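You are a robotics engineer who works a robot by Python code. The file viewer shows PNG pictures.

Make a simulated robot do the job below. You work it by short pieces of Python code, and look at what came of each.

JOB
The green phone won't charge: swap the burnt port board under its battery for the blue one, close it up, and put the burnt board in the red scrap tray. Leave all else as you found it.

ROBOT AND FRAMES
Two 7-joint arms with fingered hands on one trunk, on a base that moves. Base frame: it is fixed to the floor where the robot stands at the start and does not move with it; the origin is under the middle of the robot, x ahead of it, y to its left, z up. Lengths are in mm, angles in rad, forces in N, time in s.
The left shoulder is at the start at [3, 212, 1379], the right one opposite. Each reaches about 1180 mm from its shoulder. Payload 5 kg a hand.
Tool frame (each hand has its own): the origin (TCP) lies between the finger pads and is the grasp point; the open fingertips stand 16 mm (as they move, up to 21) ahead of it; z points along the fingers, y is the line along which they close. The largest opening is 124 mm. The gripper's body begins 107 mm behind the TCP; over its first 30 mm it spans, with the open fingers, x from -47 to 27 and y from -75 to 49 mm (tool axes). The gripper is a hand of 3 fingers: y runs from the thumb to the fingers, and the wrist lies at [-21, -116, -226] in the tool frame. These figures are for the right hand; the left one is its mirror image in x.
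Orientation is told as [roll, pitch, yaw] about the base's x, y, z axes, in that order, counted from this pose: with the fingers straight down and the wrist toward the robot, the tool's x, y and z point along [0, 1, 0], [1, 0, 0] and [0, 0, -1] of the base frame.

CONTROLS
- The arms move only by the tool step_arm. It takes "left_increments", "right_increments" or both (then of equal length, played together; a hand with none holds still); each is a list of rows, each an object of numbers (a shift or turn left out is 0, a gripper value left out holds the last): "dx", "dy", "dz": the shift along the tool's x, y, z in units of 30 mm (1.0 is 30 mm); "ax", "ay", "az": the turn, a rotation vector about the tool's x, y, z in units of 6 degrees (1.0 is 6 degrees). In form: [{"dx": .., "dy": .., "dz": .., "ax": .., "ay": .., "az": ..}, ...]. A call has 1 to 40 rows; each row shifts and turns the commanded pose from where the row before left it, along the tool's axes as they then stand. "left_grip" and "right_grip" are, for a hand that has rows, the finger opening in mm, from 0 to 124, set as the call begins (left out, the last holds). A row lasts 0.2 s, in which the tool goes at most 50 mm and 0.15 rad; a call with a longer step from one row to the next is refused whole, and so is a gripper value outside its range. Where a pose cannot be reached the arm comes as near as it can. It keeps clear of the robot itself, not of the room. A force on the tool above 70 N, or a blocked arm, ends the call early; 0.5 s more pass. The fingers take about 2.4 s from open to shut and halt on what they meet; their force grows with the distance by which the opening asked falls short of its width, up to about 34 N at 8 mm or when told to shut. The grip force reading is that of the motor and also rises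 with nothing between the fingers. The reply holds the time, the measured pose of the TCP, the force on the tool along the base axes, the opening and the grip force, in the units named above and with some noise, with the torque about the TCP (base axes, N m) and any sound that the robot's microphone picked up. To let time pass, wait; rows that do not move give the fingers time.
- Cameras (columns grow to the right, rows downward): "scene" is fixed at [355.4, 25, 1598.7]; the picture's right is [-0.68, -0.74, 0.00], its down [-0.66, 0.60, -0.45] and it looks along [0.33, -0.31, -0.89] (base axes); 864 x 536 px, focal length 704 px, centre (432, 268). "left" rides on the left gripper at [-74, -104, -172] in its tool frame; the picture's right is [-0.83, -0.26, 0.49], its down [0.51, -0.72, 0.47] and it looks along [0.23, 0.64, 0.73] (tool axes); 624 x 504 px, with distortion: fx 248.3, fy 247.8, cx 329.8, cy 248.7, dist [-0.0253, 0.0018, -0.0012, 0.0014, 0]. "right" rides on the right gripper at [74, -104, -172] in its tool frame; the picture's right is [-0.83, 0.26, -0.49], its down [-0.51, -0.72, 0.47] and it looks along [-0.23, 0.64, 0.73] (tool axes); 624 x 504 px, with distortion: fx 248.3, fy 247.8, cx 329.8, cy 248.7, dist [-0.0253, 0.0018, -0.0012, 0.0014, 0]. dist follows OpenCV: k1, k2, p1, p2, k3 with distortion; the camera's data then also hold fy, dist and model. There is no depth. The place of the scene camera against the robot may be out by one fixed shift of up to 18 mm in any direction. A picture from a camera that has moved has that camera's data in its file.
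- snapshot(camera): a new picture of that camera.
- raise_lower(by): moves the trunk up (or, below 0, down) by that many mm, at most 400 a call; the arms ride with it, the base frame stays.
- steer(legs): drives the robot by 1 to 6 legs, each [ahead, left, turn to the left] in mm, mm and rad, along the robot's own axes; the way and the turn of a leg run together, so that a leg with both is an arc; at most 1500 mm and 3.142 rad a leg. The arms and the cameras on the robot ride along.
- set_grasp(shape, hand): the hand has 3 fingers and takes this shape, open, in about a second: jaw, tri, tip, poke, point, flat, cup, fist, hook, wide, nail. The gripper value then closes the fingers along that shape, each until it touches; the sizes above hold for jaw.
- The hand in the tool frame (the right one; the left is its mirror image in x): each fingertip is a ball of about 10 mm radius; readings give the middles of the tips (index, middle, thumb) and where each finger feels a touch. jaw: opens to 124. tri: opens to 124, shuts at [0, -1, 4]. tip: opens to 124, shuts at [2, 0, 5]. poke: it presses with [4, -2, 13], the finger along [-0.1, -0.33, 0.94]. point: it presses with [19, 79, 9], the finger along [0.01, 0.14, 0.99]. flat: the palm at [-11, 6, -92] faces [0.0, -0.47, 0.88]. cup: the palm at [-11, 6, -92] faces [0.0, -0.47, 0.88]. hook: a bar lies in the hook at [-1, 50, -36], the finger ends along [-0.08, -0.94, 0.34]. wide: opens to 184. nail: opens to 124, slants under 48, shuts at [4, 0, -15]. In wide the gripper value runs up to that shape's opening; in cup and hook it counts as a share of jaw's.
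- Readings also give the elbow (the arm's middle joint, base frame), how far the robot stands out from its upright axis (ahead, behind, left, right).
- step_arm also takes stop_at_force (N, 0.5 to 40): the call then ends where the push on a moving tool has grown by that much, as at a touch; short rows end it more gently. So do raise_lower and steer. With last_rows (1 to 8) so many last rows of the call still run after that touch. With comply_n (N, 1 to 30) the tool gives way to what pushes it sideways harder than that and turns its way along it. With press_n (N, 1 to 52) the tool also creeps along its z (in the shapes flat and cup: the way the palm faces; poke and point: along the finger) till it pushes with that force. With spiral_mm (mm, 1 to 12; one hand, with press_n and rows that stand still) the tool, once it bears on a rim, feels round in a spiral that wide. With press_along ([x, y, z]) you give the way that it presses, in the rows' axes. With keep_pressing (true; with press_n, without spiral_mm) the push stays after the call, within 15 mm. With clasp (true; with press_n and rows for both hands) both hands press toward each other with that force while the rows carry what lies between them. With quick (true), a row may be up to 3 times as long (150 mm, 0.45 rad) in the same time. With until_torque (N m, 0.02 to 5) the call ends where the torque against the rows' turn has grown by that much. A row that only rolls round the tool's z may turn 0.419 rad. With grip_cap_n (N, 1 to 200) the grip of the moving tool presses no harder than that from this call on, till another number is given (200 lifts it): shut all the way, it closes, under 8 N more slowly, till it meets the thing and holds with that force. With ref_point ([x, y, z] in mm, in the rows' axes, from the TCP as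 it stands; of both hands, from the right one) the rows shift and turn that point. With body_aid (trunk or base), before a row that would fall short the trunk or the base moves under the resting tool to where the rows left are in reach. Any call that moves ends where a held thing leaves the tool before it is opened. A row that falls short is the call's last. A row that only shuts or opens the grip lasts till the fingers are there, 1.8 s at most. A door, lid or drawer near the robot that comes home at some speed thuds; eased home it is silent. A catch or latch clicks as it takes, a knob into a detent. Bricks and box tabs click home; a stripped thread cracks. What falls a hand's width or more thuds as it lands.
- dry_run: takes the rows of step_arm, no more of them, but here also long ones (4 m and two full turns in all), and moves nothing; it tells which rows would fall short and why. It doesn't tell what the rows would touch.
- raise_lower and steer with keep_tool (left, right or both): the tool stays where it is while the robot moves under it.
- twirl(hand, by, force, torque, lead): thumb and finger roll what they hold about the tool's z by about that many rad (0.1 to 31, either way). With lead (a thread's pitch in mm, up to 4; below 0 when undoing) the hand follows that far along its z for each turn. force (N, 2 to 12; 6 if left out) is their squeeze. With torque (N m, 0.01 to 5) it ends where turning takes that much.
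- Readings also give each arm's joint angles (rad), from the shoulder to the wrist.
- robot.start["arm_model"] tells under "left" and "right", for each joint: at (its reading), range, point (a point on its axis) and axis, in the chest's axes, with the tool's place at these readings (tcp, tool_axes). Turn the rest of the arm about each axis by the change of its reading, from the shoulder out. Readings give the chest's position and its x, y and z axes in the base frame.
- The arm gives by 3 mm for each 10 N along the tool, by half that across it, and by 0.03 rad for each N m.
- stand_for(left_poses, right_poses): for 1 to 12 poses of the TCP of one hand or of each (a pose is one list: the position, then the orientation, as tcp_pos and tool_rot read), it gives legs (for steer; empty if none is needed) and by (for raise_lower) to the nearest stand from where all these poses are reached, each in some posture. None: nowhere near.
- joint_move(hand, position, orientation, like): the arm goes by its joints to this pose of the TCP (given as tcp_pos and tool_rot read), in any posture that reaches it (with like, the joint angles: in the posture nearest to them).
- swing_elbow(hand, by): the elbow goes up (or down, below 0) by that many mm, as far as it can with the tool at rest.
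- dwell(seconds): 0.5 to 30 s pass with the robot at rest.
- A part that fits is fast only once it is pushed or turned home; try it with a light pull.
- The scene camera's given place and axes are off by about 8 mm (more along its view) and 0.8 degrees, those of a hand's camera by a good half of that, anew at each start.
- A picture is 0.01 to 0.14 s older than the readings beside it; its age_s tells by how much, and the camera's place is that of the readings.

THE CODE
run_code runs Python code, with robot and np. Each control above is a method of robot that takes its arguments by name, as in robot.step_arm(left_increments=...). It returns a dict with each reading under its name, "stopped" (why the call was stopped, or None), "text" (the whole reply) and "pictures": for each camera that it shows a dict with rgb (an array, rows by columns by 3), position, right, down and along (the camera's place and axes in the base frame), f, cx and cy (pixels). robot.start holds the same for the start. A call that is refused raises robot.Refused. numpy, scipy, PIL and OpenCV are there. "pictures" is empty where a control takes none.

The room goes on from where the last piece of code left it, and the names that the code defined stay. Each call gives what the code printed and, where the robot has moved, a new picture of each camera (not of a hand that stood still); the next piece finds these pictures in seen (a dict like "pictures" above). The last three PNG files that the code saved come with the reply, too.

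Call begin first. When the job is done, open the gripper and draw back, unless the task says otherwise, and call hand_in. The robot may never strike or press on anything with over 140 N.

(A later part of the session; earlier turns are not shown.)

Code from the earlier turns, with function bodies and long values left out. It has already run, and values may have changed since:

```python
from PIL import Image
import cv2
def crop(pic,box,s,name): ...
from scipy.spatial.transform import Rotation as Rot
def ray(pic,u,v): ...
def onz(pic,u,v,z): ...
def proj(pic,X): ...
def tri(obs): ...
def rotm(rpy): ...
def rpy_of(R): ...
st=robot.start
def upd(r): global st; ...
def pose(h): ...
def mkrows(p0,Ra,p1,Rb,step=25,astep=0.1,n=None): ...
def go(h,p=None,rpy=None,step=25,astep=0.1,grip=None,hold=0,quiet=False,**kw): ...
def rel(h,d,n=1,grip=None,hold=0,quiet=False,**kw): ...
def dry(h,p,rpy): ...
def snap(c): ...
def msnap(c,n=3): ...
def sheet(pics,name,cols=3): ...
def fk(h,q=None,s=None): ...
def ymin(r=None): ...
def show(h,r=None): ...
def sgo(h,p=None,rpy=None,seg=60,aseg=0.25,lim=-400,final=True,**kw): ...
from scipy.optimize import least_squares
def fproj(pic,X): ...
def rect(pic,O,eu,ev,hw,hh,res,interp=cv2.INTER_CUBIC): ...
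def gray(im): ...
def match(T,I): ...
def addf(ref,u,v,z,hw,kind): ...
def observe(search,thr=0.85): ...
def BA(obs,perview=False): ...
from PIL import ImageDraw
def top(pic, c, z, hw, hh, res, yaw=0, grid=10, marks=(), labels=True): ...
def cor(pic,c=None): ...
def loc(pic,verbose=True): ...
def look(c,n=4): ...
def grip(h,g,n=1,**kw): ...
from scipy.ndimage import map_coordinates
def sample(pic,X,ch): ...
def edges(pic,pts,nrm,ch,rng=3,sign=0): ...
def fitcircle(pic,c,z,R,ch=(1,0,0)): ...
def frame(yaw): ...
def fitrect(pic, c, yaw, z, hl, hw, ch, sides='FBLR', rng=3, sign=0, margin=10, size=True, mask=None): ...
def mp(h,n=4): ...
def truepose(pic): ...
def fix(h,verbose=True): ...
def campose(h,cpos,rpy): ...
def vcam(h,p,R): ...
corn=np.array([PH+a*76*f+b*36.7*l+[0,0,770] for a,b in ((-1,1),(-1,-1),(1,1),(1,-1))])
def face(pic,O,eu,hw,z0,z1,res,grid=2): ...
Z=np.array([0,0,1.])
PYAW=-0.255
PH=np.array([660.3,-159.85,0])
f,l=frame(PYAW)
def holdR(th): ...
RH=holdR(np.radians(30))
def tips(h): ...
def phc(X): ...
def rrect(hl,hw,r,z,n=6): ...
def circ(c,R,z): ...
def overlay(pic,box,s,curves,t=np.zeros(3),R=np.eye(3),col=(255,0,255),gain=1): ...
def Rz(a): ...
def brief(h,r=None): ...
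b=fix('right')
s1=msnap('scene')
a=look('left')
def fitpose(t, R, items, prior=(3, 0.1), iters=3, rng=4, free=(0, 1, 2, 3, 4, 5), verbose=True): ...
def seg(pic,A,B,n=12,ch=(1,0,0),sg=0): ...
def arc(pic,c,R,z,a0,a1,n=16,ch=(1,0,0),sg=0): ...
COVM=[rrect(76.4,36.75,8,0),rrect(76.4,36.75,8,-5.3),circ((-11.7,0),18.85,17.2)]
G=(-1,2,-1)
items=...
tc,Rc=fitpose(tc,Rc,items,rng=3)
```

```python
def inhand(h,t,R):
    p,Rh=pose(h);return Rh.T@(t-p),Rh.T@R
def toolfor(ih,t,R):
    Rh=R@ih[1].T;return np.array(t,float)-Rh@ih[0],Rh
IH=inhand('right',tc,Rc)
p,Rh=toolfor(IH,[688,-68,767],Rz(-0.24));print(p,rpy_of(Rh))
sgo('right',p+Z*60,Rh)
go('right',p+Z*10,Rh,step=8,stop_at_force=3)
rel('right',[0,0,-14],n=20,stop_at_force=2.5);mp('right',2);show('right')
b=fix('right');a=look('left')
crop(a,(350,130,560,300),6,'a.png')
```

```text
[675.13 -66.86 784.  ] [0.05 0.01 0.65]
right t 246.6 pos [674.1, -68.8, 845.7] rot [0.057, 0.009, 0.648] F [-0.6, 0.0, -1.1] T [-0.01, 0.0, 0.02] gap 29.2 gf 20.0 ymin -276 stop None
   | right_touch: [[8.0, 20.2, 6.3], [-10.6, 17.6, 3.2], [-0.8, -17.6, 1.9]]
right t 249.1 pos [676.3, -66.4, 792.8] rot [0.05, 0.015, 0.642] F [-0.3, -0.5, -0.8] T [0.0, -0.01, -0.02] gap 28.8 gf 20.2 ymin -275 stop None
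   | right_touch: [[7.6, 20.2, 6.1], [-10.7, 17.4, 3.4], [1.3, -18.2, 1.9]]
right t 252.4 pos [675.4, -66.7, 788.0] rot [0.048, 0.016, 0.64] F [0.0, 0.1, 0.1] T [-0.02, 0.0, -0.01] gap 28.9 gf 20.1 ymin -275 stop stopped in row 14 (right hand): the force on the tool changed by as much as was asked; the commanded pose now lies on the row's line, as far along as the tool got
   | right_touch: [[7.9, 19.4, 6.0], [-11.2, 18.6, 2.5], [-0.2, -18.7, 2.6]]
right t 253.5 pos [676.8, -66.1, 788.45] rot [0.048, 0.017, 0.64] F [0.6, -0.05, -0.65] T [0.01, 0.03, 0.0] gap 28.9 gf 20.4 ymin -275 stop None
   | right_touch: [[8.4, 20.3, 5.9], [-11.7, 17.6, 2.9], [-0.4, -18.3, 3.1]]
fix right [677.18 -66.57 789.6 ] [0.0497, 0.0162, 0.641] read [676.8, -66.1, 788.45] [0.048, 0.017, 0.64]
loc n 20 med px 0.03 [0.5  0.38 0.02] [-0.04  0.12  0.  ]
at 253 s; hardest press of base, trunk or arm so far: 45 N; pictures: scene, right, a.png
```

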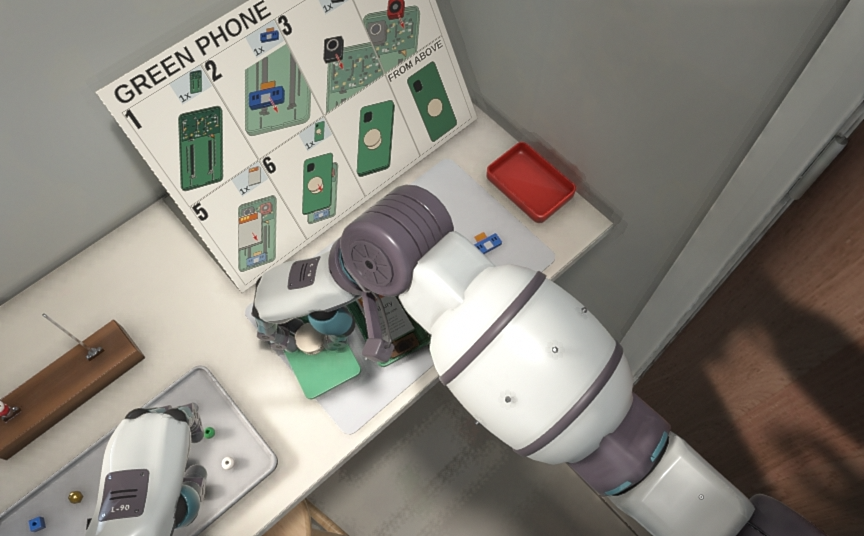

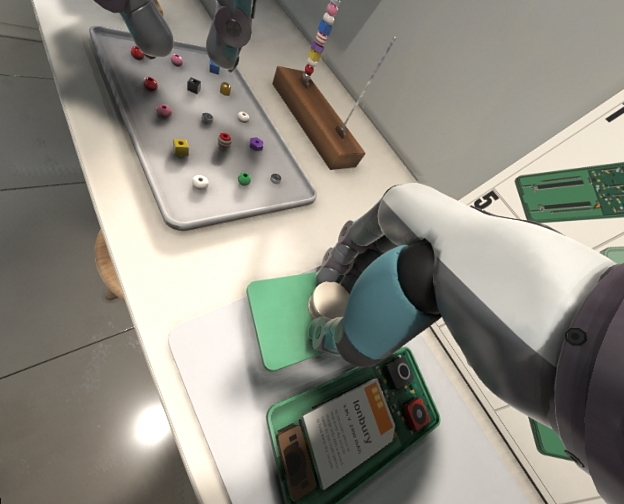

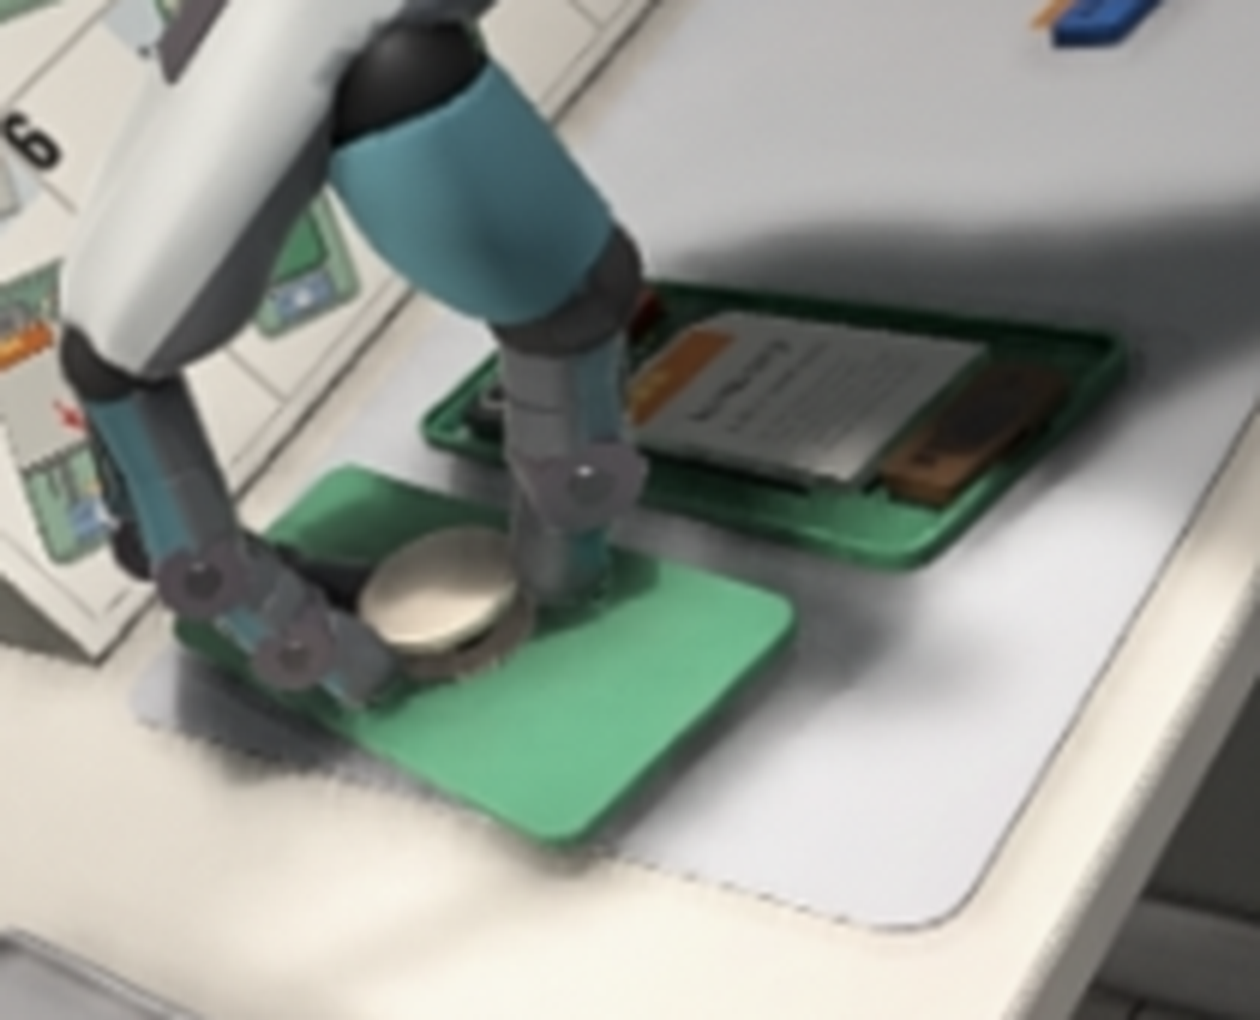

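```python
for i in range(5):
    r=rel('right',[0,0,-1],n=1,hold=3,quiet=True);brief('right')
    if r['right_ft_force'][2]>1.8:break
b=fix('right')
r=grip('right',40,4);brief('right')
r=grip('right',54,3,grip_cap_n=200);brief('right')
rel('right',[0,0,45],n=8,stop_at_force=4)
sgo('right',[690,-270,830],[0,0,-0.2])
b=fix('right');s1=msnap('scene',5);a=look('left')
VIEW0=[b,s1,a]
PHb=PH.copy()
sheet([top(p_,PH,772,50,90,0.15,PYAW) for p_ in (b,s1)],'a.png',2)
```

```text
right [676.8, -67.0, 787.5] F [-0.1, 0.7, -1.0] T [-0.01, -0.04, -0.01] gap 28.9 | other F [-0.1, 0.1, -0.1] gap 17.5 []
right [676.5, -65.8, 787.1] F [-0.2, -0.1, -0.8] T [0.0, -0.05, 0.02] gap 28.9 | other F [-0.7, 0.5, 0.2] gap 17.5 []
right [675.7, -64.4, 785.7] F [0.5, -0.3, 0.2] T [0.02, -0.06, 0.0] gap 28.9 | other F [-0.1, 0.1, 0.4] gap 17.5 []
right [675.7, -64.4, 785.5] F [0.5, -0.4, 2.1] T [0.08, -0.11, -0.01] gap 28.9 | other F [0.8, -0.2, 1.0] gap 17.5 []
fix right [676.22 -66.36 786.51] [0.0495, 0.0137, 0.6416] read [675.7, -64.4, 785.5] [0.05, 0.013, 0.639]
right [675.7, -64.3, 786.0] F [-0.6, -0.3, 4.3] T [0.09, -0.08, 0.02] gap 40.5 | other F [-0.1, 0.3, -0.2] gap 17.5 []
right [678.4, -65.8, 791.6] F [-0.2, -0.2, -0.1] T [0.01, 0.01, 0.0] gap 52.6 | other F [0.1, -0.1, 0.1] gap 17.5 []
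right t 265.3 pos [675.4, -66.3, 831.8] rot [0.049, 0.012, 0.64] F [0.8, -0.1, -0.1] T [-0.01, 0.02, 0.0] gap 53.4 gf 0.2 ymin -279 stop None
right t 269.5 pos [688.4, -271.6, 828.0] rot [-0.002, 0.0, -0.202] F [-0.3, -0.6, -1.0] T [0.01, -0.02, 0.04] gap 53.4 gf 0.2 ymin -334 stop None
fix right [ 688.56 -271.16  828.17] [-0.0014, -0.0003, -0.2017] read [688.4, -271.6, 828.0] [-0.002, 0.0, -0.202]
loc n 31 med px 0.03 [-0.31  0.21  0.37] [-0.13  0.05 -0.03]
at 270 s; hardest press of base, trunk or arm so far: 45 N; pictures: scene, right, left, a.png
```

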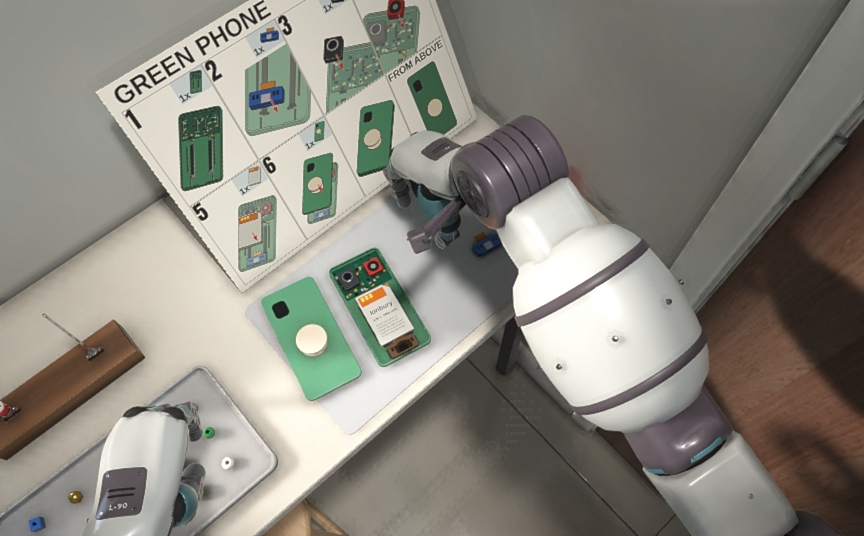

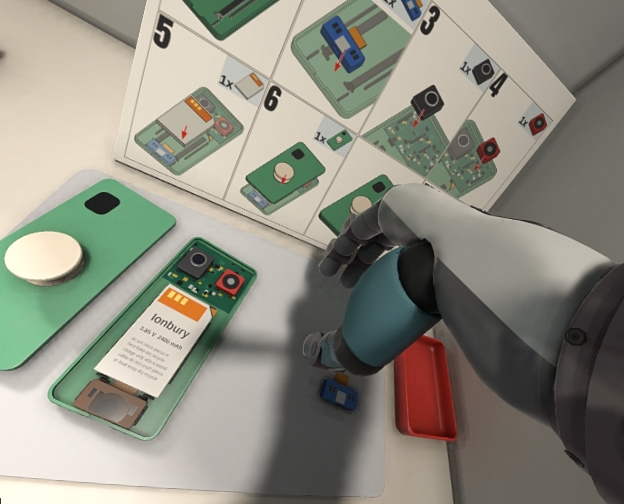

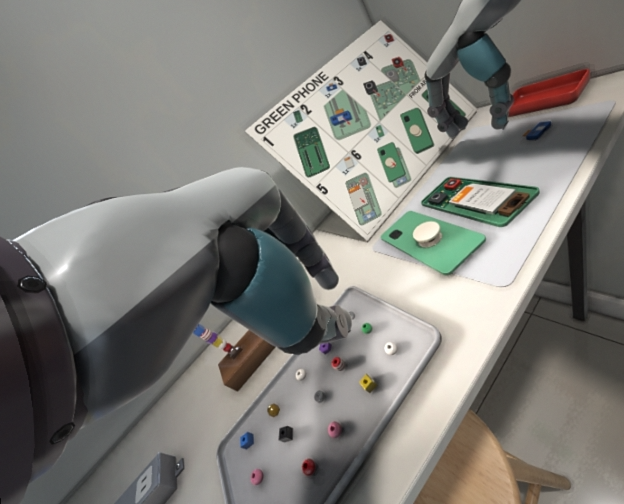

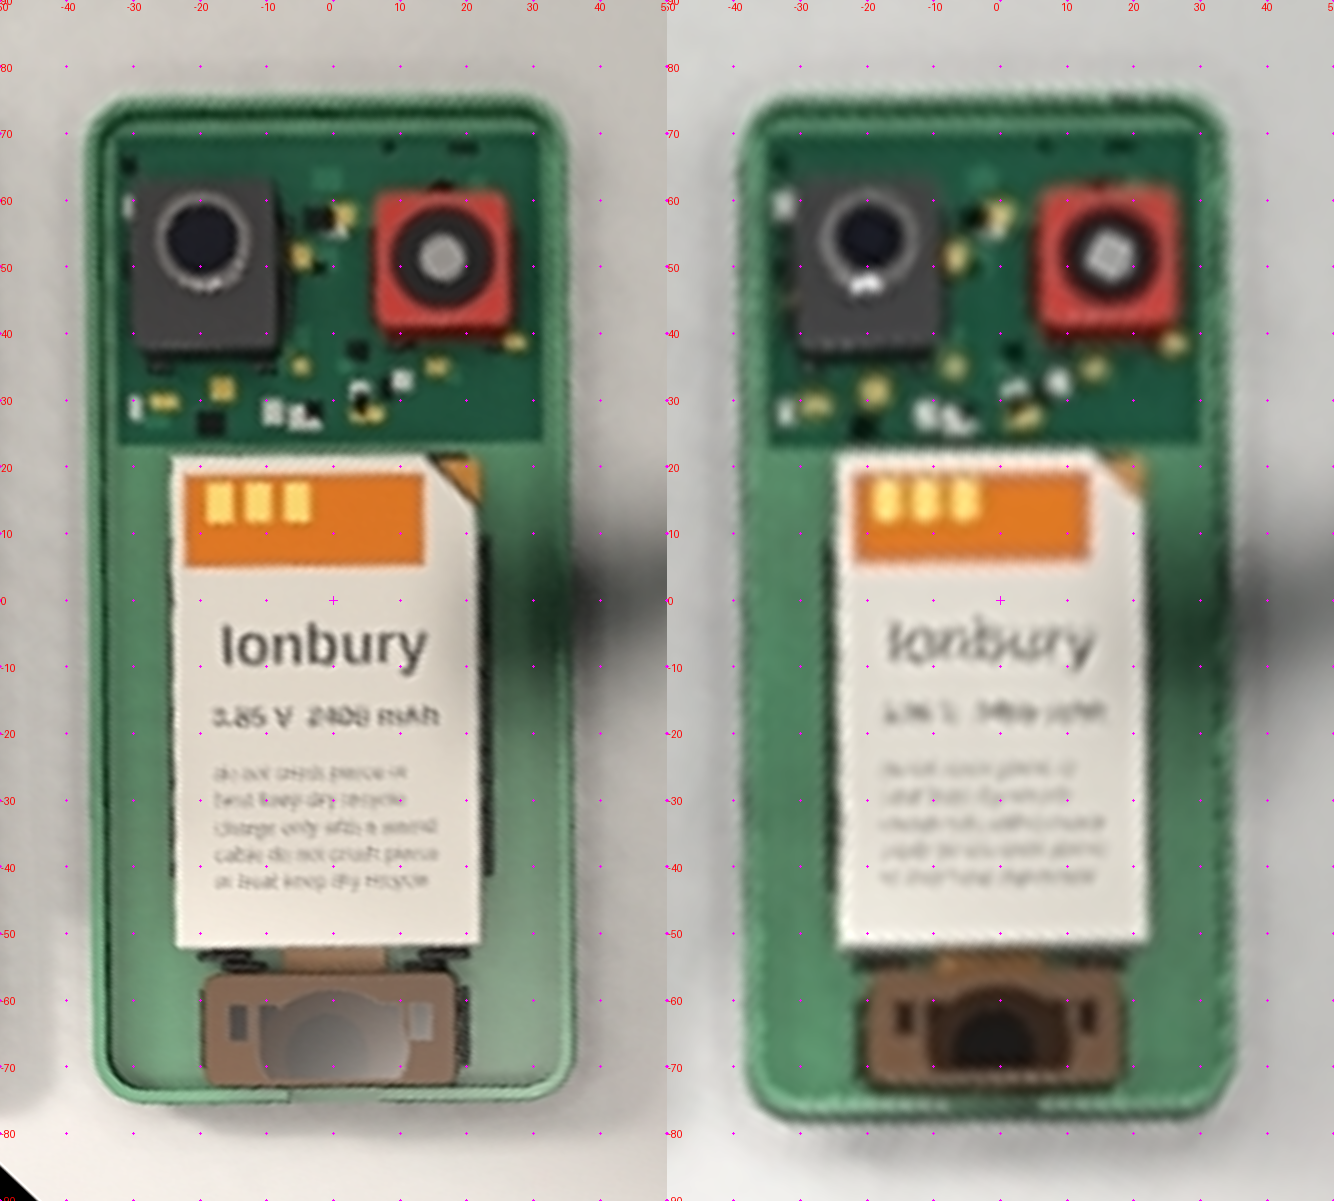

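```python
sgo('right',[680,-310,860],[0,0,-0.3])
VIEW0.append(fix('right'))
cpos,rpy=[535,-105,875],[0,-0.72,-0.3]
p,R=campose('left',cpos,rpy);print(p,'wrist',p+R@[21,-116,-226],fproj(vcam('left',p,R),corn).round().tolist())
print(p)
if p[2]>812:
    sgo('left',p+[-30,30,55],rpy)
    sgo('left',p+[0,0,5],rpy,stop_at_force=4)
    a=look('left',6);VIEW0.append(a)
    crop(a,(370,240,624,490),6,'a.png')
```

```text
right t 270.7 pos [679.3, -309.1, 860.6] rot [-0.001, -0.004, -0.299] F [0.3, 0.9, 0.1] T [-0.01, 0.0, -0.01] gap 53.4 gf 0.1 ymin -362 stop None
fix right [ 679.43 -309.4   860.91] [0.0, -0.0061, -0.2975] read [679.3, -309.1, 860.6] [-0.001, -0.004, -0.299]
[736.82 -94.18 815.99] wrist [517.34  -4.31 909.41] [[496.0, 519.0], [775.0, 423.0], [403.0, 304.0], [481.0, 262.0]]
[736.82 -94.18 815.99]
left t 276.4 pos [707.8, -64.2, 870.5] rot [0.003, -0.723, -0.302] F [0.5, -0.3, -0.3] T [0.01, -0.02, 0.04] gap 17.5 gf 0.0 ymin -362 stop None
left t 280.1 pos [736.9, -95.1, 819.6] rot [0.004, -0.723, -0.302] F [-0.4, -0.1, 0.1] T [-0.01, 0.01, 0.04] gap 17.5 gf 0.2 ymin -363 stop None
loc n 27 med px 0.03 [-0.99  0.87 -0.26] [-0.04  0.04 -0.03]
at 280 s; hardest press of base, trunk or arm so far: 45 N; pictures: scene, right, left, a.png
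```

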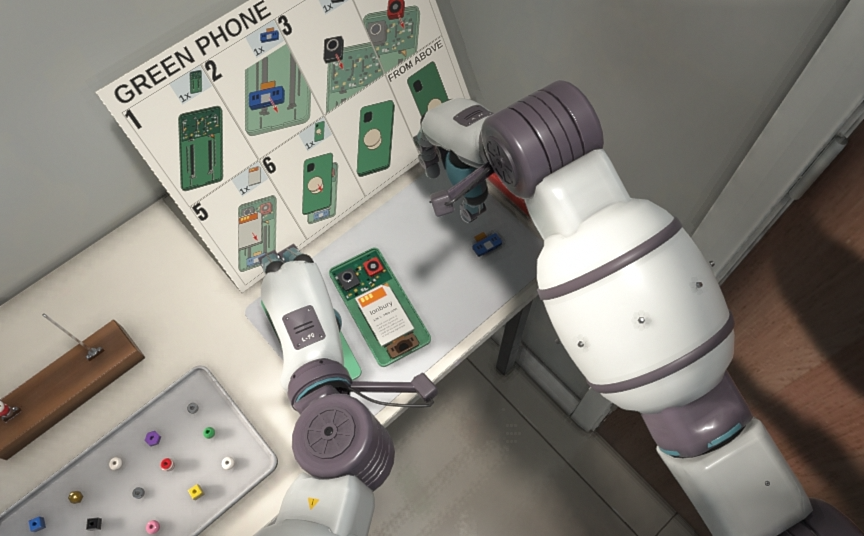

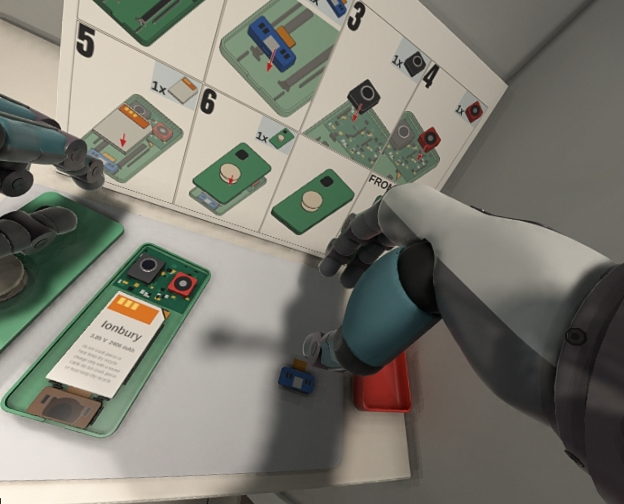

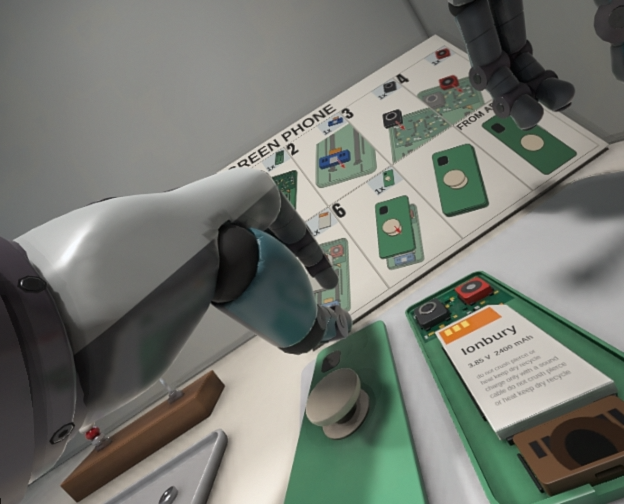

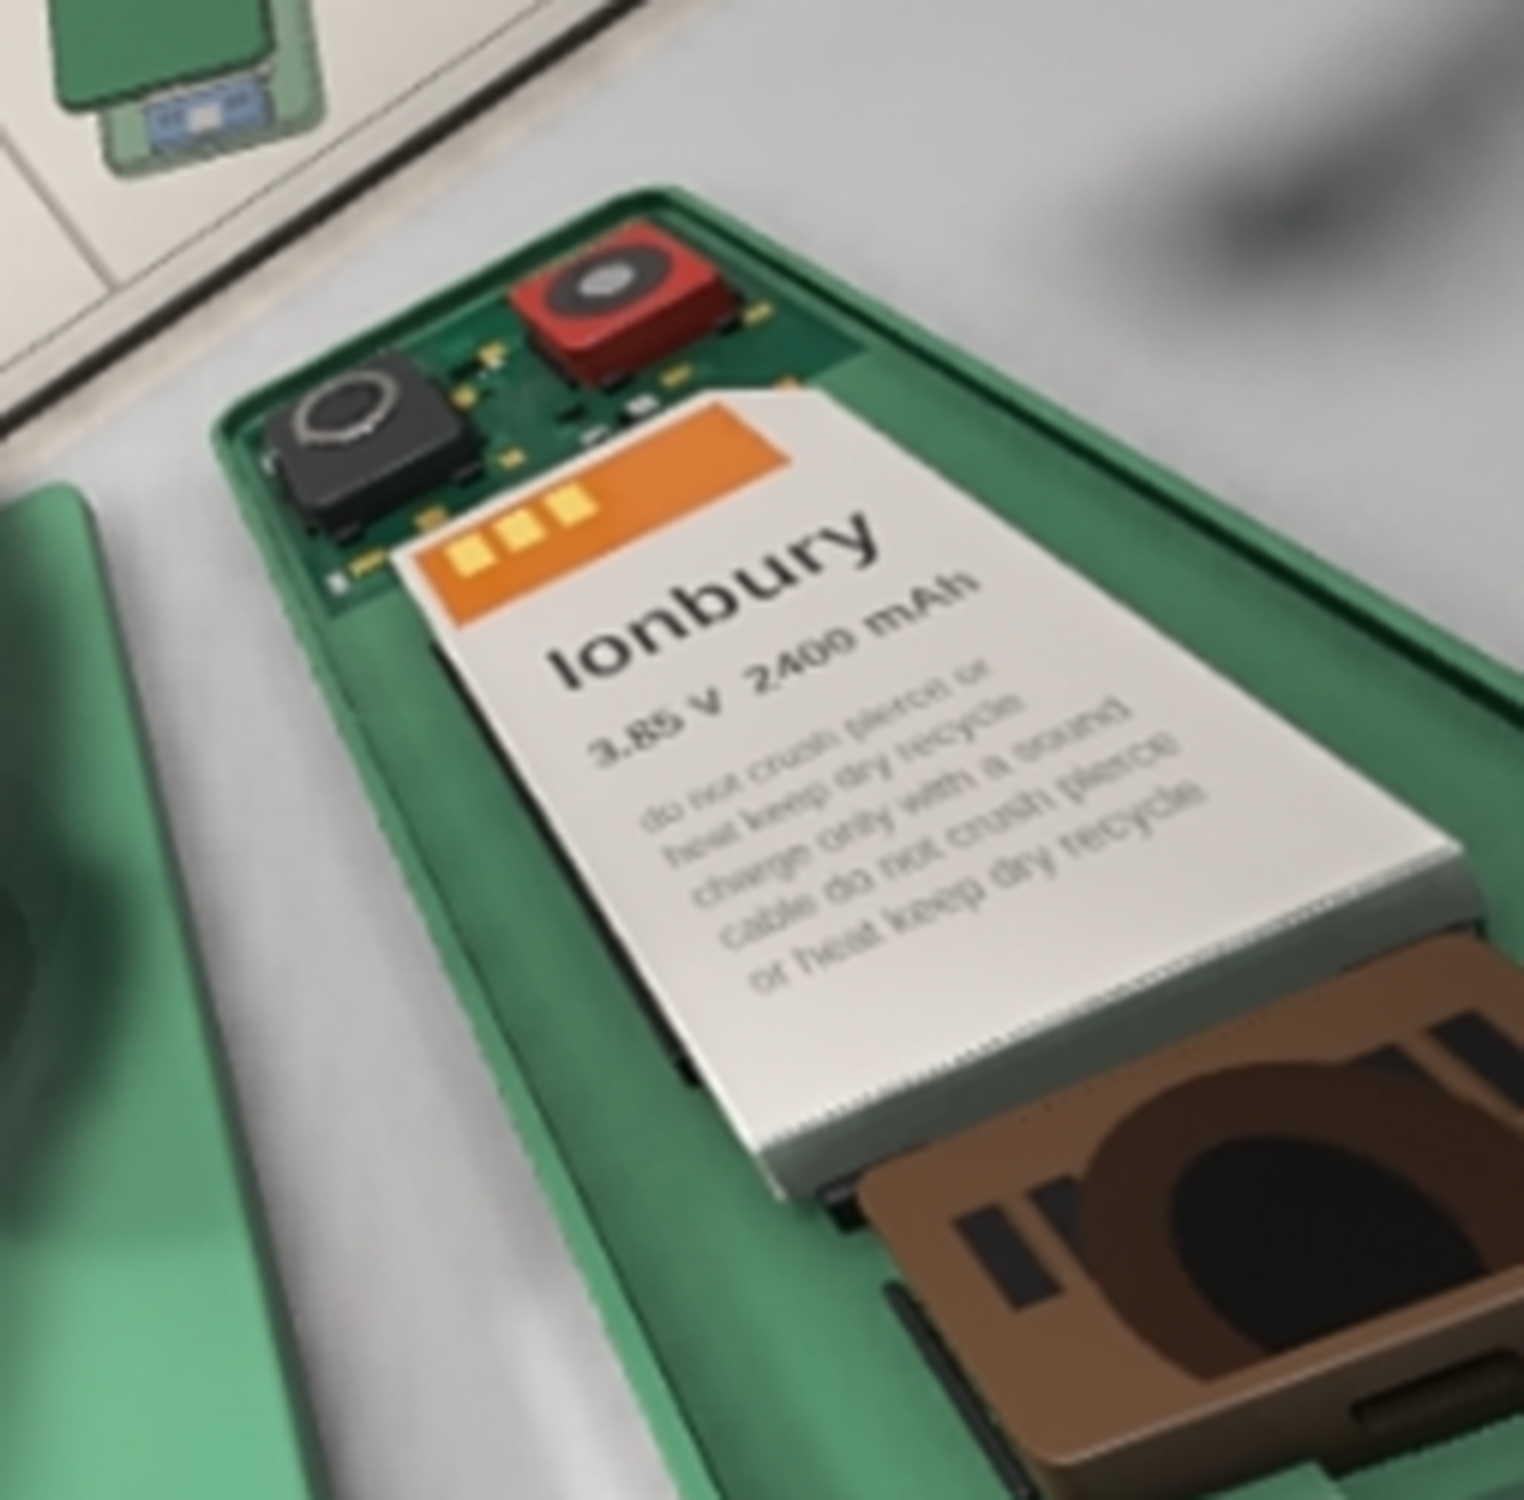

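```python
def height(pics,c,z0,hw,hh,yaw,dz=4,res=.25,chan=None):
    f_,l_=frame(yaw);best=[]
    zs=np.arange(z0-dz,z0+dz+.01,.1)
    for z in zs:
        ims=[gray(rect(cor(p),[c[0],c[1],z],-l_,-f_,hw,hh,res)[0]) for p in pics]
        ims=[(i-i.mean())/i.std() for i in ims]
        best.append(np.mean([(ims[i]*ims[j]).mean() for i in range(len(ims)) for j in range(i)]))
    k=int(np.argmax(best));return round(zs[k],2),round(best[k],3)
V=[VIEW0[0],VIEW0[1],VIEW0[3],VIEW0[4]]
W=lambda a_,b_:PH+a_*f+b_*l
print('battery',height(V,W(5,2),772,18,15,PYAW))
print('board',height([V[1],V[2],V[3]],W(-62,8),771,9,4,PYAW))
print('floor',height(V,W(32,0),766,12,3,PYAW))
print('spk',height(V,W(51,-16),771,8,8,PYAW))
print('cam',height(V,W(54,20),771,8,8,PYAW))
print('cover win',height([V[0],V[1],VIEW0[2]],onz(cor(V[1]),281,309,768),768,14,16,PYAW))
sheet([top(p_,W(-55,0),z,42,28,0.09,PYAW,grid=5) for p_,z in ((V[0],766),(V[2],766),(V[3],766),(V[1],766))],'a.png',2)
```

```text
battery (np.float64(772.2), np.float32(0.951))
board (np.float64(772.1), np.float32(0.937))
floor (np.float64(765.4), np.float32(0.698))
spk (np.float64(771.9), np.float32(0.969))
cam (np.float64(772.0), np.float32(0.869))
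cover win (np.float64(769.1), np.float32(0.977))
at 280 s; hardest press of base, trunk or arm so far: 45 N; pictures: a.png
```

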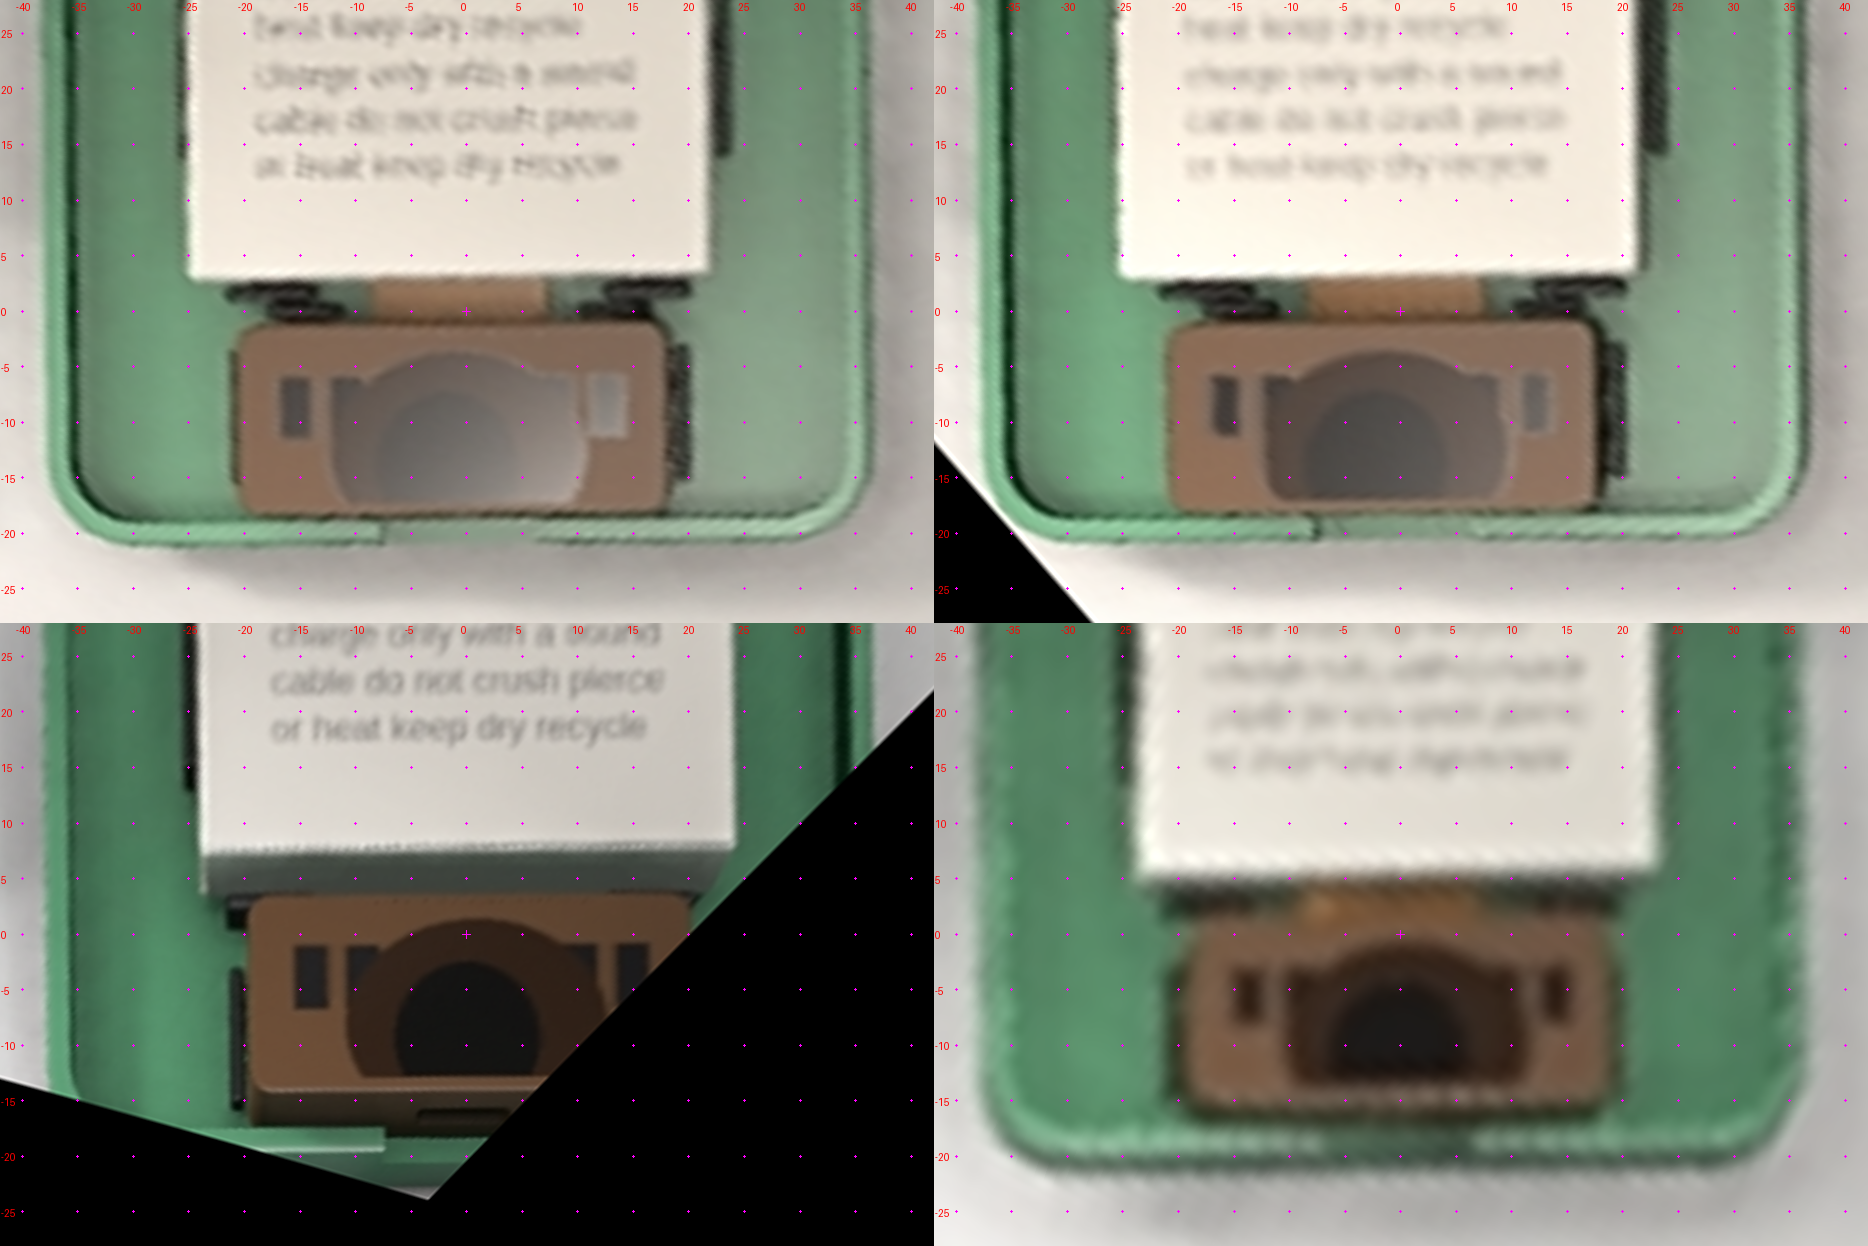

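```python
sgo('left',[720,-10,850],[0,-0.72,-0.5])
r=upd(robot.set_grasp(shape='nail',hand='right'))
grip('right',50,4)
GY=PYAW+np.pi/2
sgo('right',[670,-190,860],[0,0,0.3])
sgo('right',[655,-155,840],[0,0,GY])
print(fk('right')[3:],st['right_joint angles'],st['right_fingertips'])
b=fix('right');a=look('left')
crop(a,(400,100,624,330),6,'a.png')
```

```text
left t 282.3 pos [720.9, -11.2, 850.4] rot [-0.004, -0.716, -0.497] F [-0.5, -0.3, 0.5] T [-0.02, 0.02, 0.01] gap 17.5 gf 0.1 ymin -363 stop None
right t 288.7 pos [670.1, -189.4, 860.3] rot [-0.004, -0.002, 0.3] F [0.0, 0.2, -0.5] T [-0.01, 0.0, -0.02] gap 49.8 gf 0.0 ymin -325 stop None
right t 293.7 pos [655.4, -156.1, 838.2] rot [0.0, 0.001, 1.316] F [-0.4, -0.4, -0.3] T [-0.02, 0.0, -0.03] gap 49.8 gf 0.0 ymin -389 stop None
[[ 209.77 -286.3   992.97]
 [ 355.43 -292.41  994.19]
 [ 646.96 -272.59 1063.27]
 [ 655.32 -240.57 1019.4 ]
 [ 655.43 -155.08  837.86]] [0.527, 0.429, -0.136, 1.435, 1.068, -1.569, -1.175] [[2.8, 33.2, -12.9], [-13.4, -3.5, -57.4], [2.3, -34.7, -14.7]]
fix right [ 657.18 -156.37  839.12] [0.0012, -0.0013, 1.3164] read [655.4, -156.1, 838.2] [0.0, 0.001, 1.316]
loc n 19 med px 0.04 [ 0.61 -0.44  0.18] [-0.02  0.11  0.07]
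at 294 s; hardest press of base, trunk or arm so far: 45 N; pictures: scene, right, left, a.png
```

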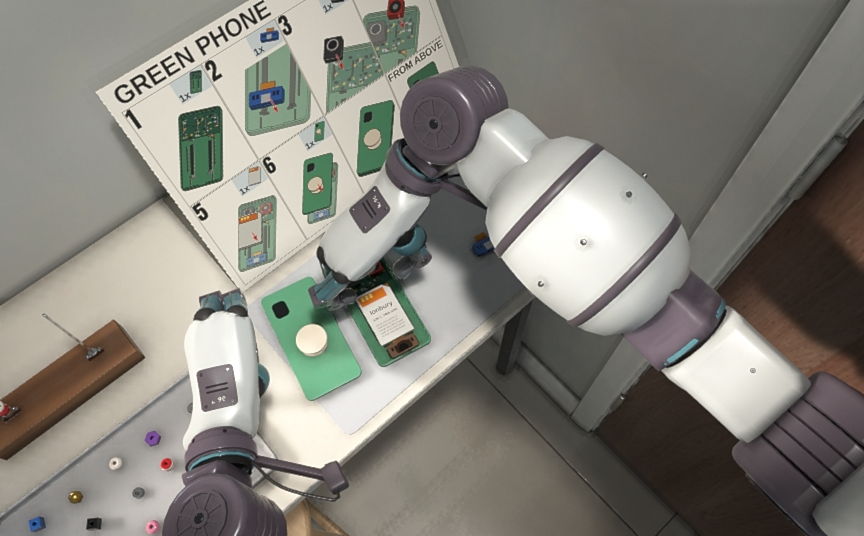

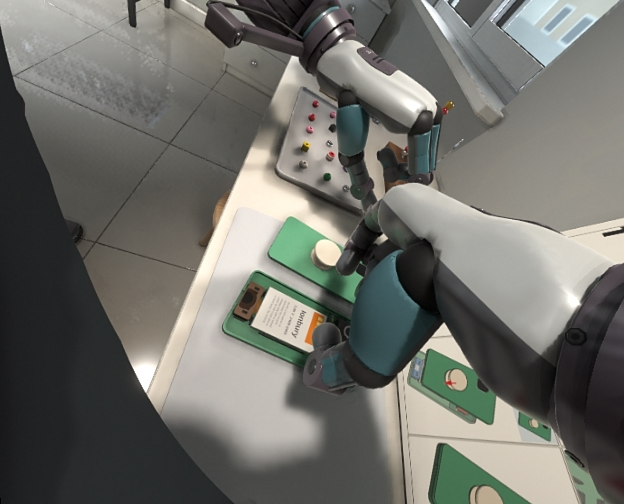

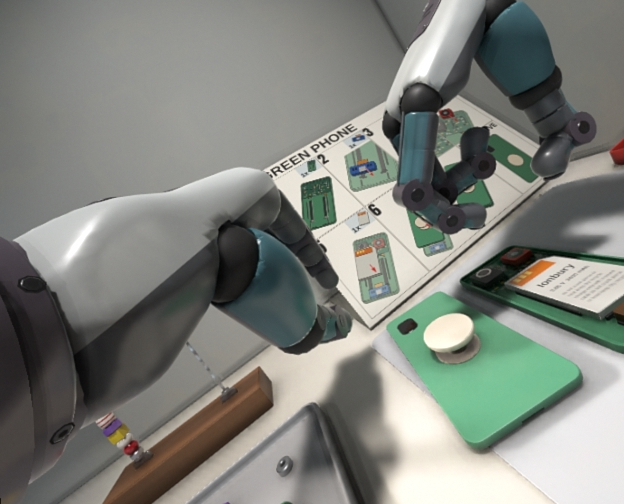

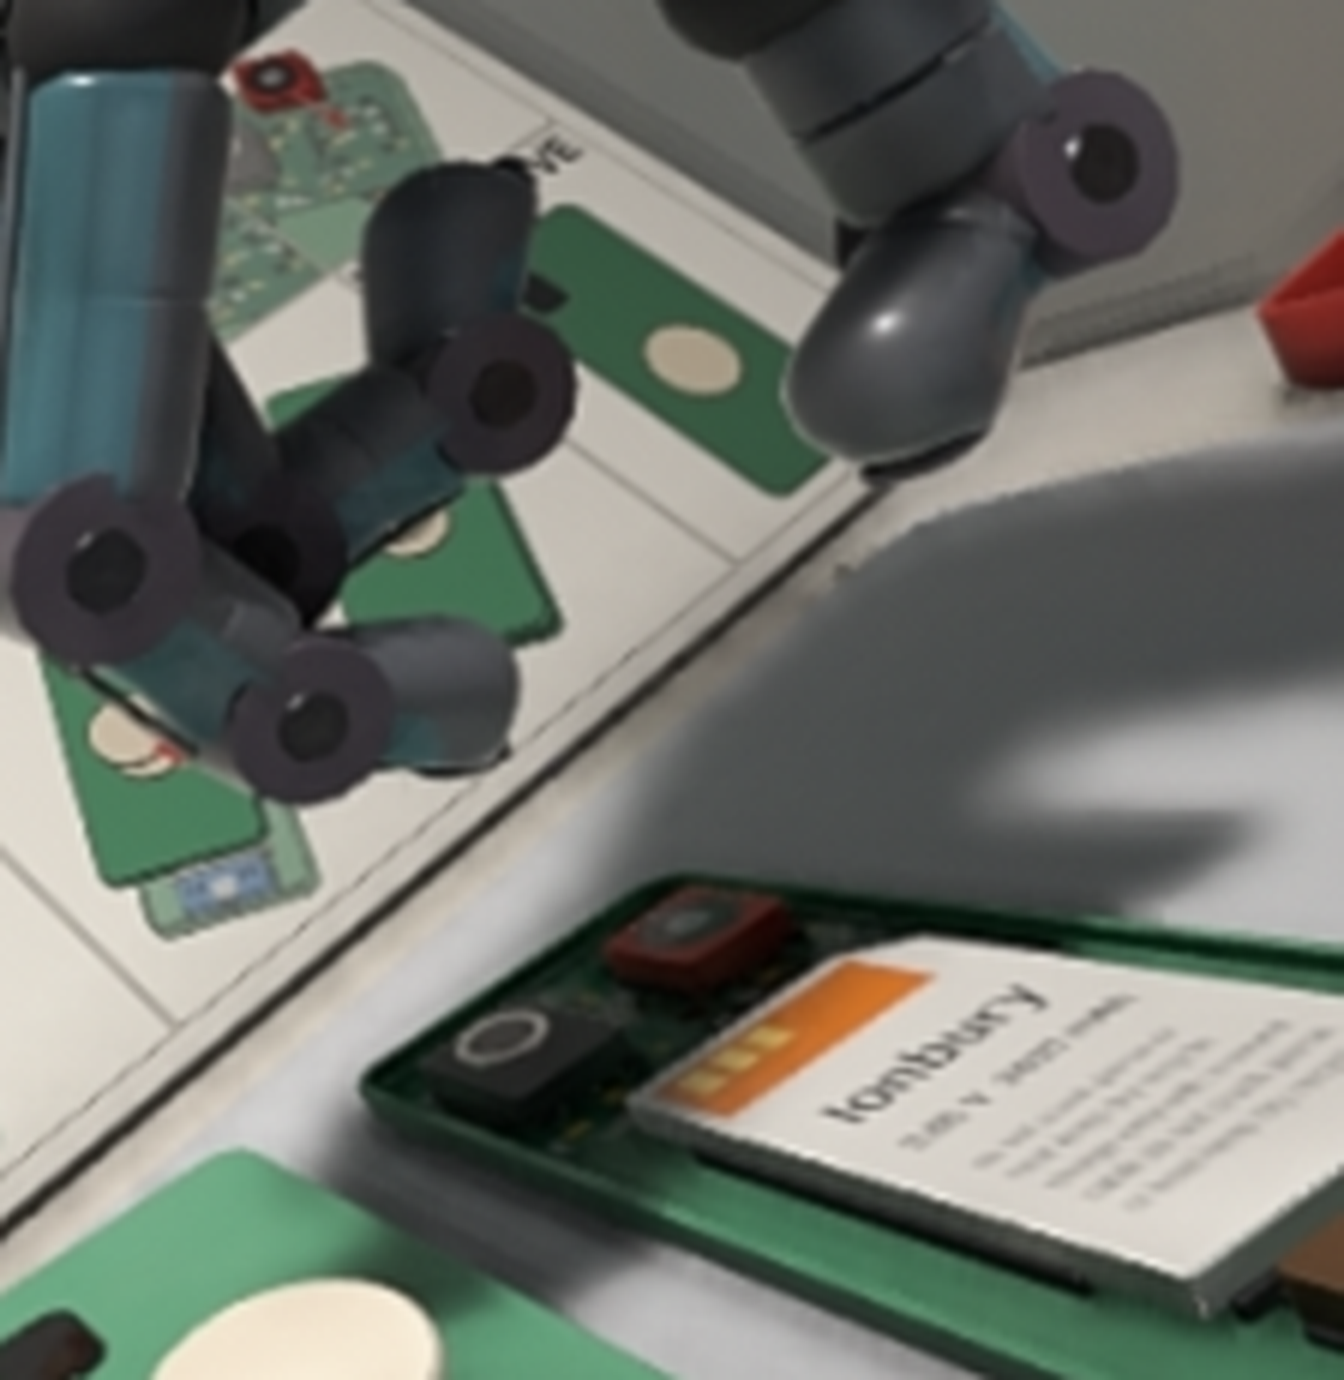

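```python
def pinchview(pic,h,x=2.5,hw=65,z0=-45,z1=20,res=.1):
    p,R=pose(h);O=p+R@[x,0,(z0+z1)/2];hh=(z1-z0)/2
    im,_=rect(cor(pic),O,-R[:,1],R[:,2],hw,hh,res);im=np.clip(im*1.5,0,255).astype(np.uint8)
    I=Image.fromarray(im);d=ImageDraw.Draw(I)
    for y in np.arange(-60,61,5):
        d.text(((hw-y)/res-5,1),'%d'%y,fill=(255,0,0))
        for z in np.arange(z0,z1+1,5): d.ellipse([(hw-y)/res-1,(z-z0)/res-1,(hw-y)/res+1,(z-z0)/res+1],fill=(255,0,255))
    for z in np.arange(z0,z1+1,5): d.text((1,(z-z0)/res-5),'%d'%z,fill=(255,0,0))
    for k in (0,2):
        t=st[h+'_fingertips'][k];d.ellipse([(hw-t[1]-10)/res,(t[2]-10-z0)/res,(hw-t[1]+10)/res,(t[2]+10-z0)/res],outline=(255,255,0))
    return np.array(I)
v1=pinchview(a,'right')
grip('right',44,3);a=look('left');print(st['right_fingertips'],st['right_finger_gap']);v2=pinchview(a,'right')
Image.fromarray(np.vstack([v1,v2])).save('a.png')
for v in V: print('bat',fitrect(v,W(-15,1),PYAW+.008,772.2,36.5,22.7,(1,0,0),margin=11,rng=2,sign=-1))
for v in V[:3]: print('board',fitrect(v,W(-64,.5),PYAW+.008,772.1,8.3,19,(1,-.3,0),margin=3,rng=1.5))
for v in V[:3]: print('body',fitrect(v,W(0,.7),PYAW+.008,768,76.4,36.75,(1,0,0),margin=10,rng=1.5,sign=1))
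```

```text
loc n 20 med px 0.04 [ 0.77 -0.44  0.07] [-0.02  0.11  0.06]
[[3.9, 33.0, -13.7], [-13.4, -3.5, -57.4], [2.9, -33.1, -16.3]] 42.8
bat (array([ 646.  , -154.96]), np.float64(-0.244), np.float64(36.72), np.float64(22.86), 'mad 0.05')
bat (array([ 646.51, -154.76]), np.float64(-0.2464), np.float64(37.03), np.float64(23.11), 'mad 0.06')
bat (array([ 646.15, -155.11]), np.float64(-0.2418), np.float64(36.71), np.float64(22.77), 'mad 0.05')
bat (array([ 645.78, -154.46]), np.float64(-0.2472), np.float64(36.91), np.float64(22.78), 'mad 0.05')
board (array([ 598.2 , -143.14]), np.float64(-0.2469), np.float64(8.16), np.float64(18.64), 'mad 0.05')
board (array([ 598.84, -142.58]), np.float64(-0.2494), np.float64(8.68), np.float64(18.8), 'mad 0.10')
board (array([ 598.4 , -143.59]), np.float64(-0.245), np.float64(8.14), np.float64(18.52), 'mad 0.05')
body (array([ 660.67, -158.94]), np.float64(-0.2455), np.float64(76.06), np.float64(36.96), 'mad 0.06')
body (array([ 660.88, -158.31]), np.float64(-0.2453), np.float64(77.22), np.float64(37.1), 'mad 0.08')
body (array([ 660.96, -159.32]), np.float64(-0.2446), np.float64(76.01), np.float64(37.08), 'mad 0.05')
at 295 s; hardest press of base, trunk or arm so far: 45 N; pictures: scene, right, a.png
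```

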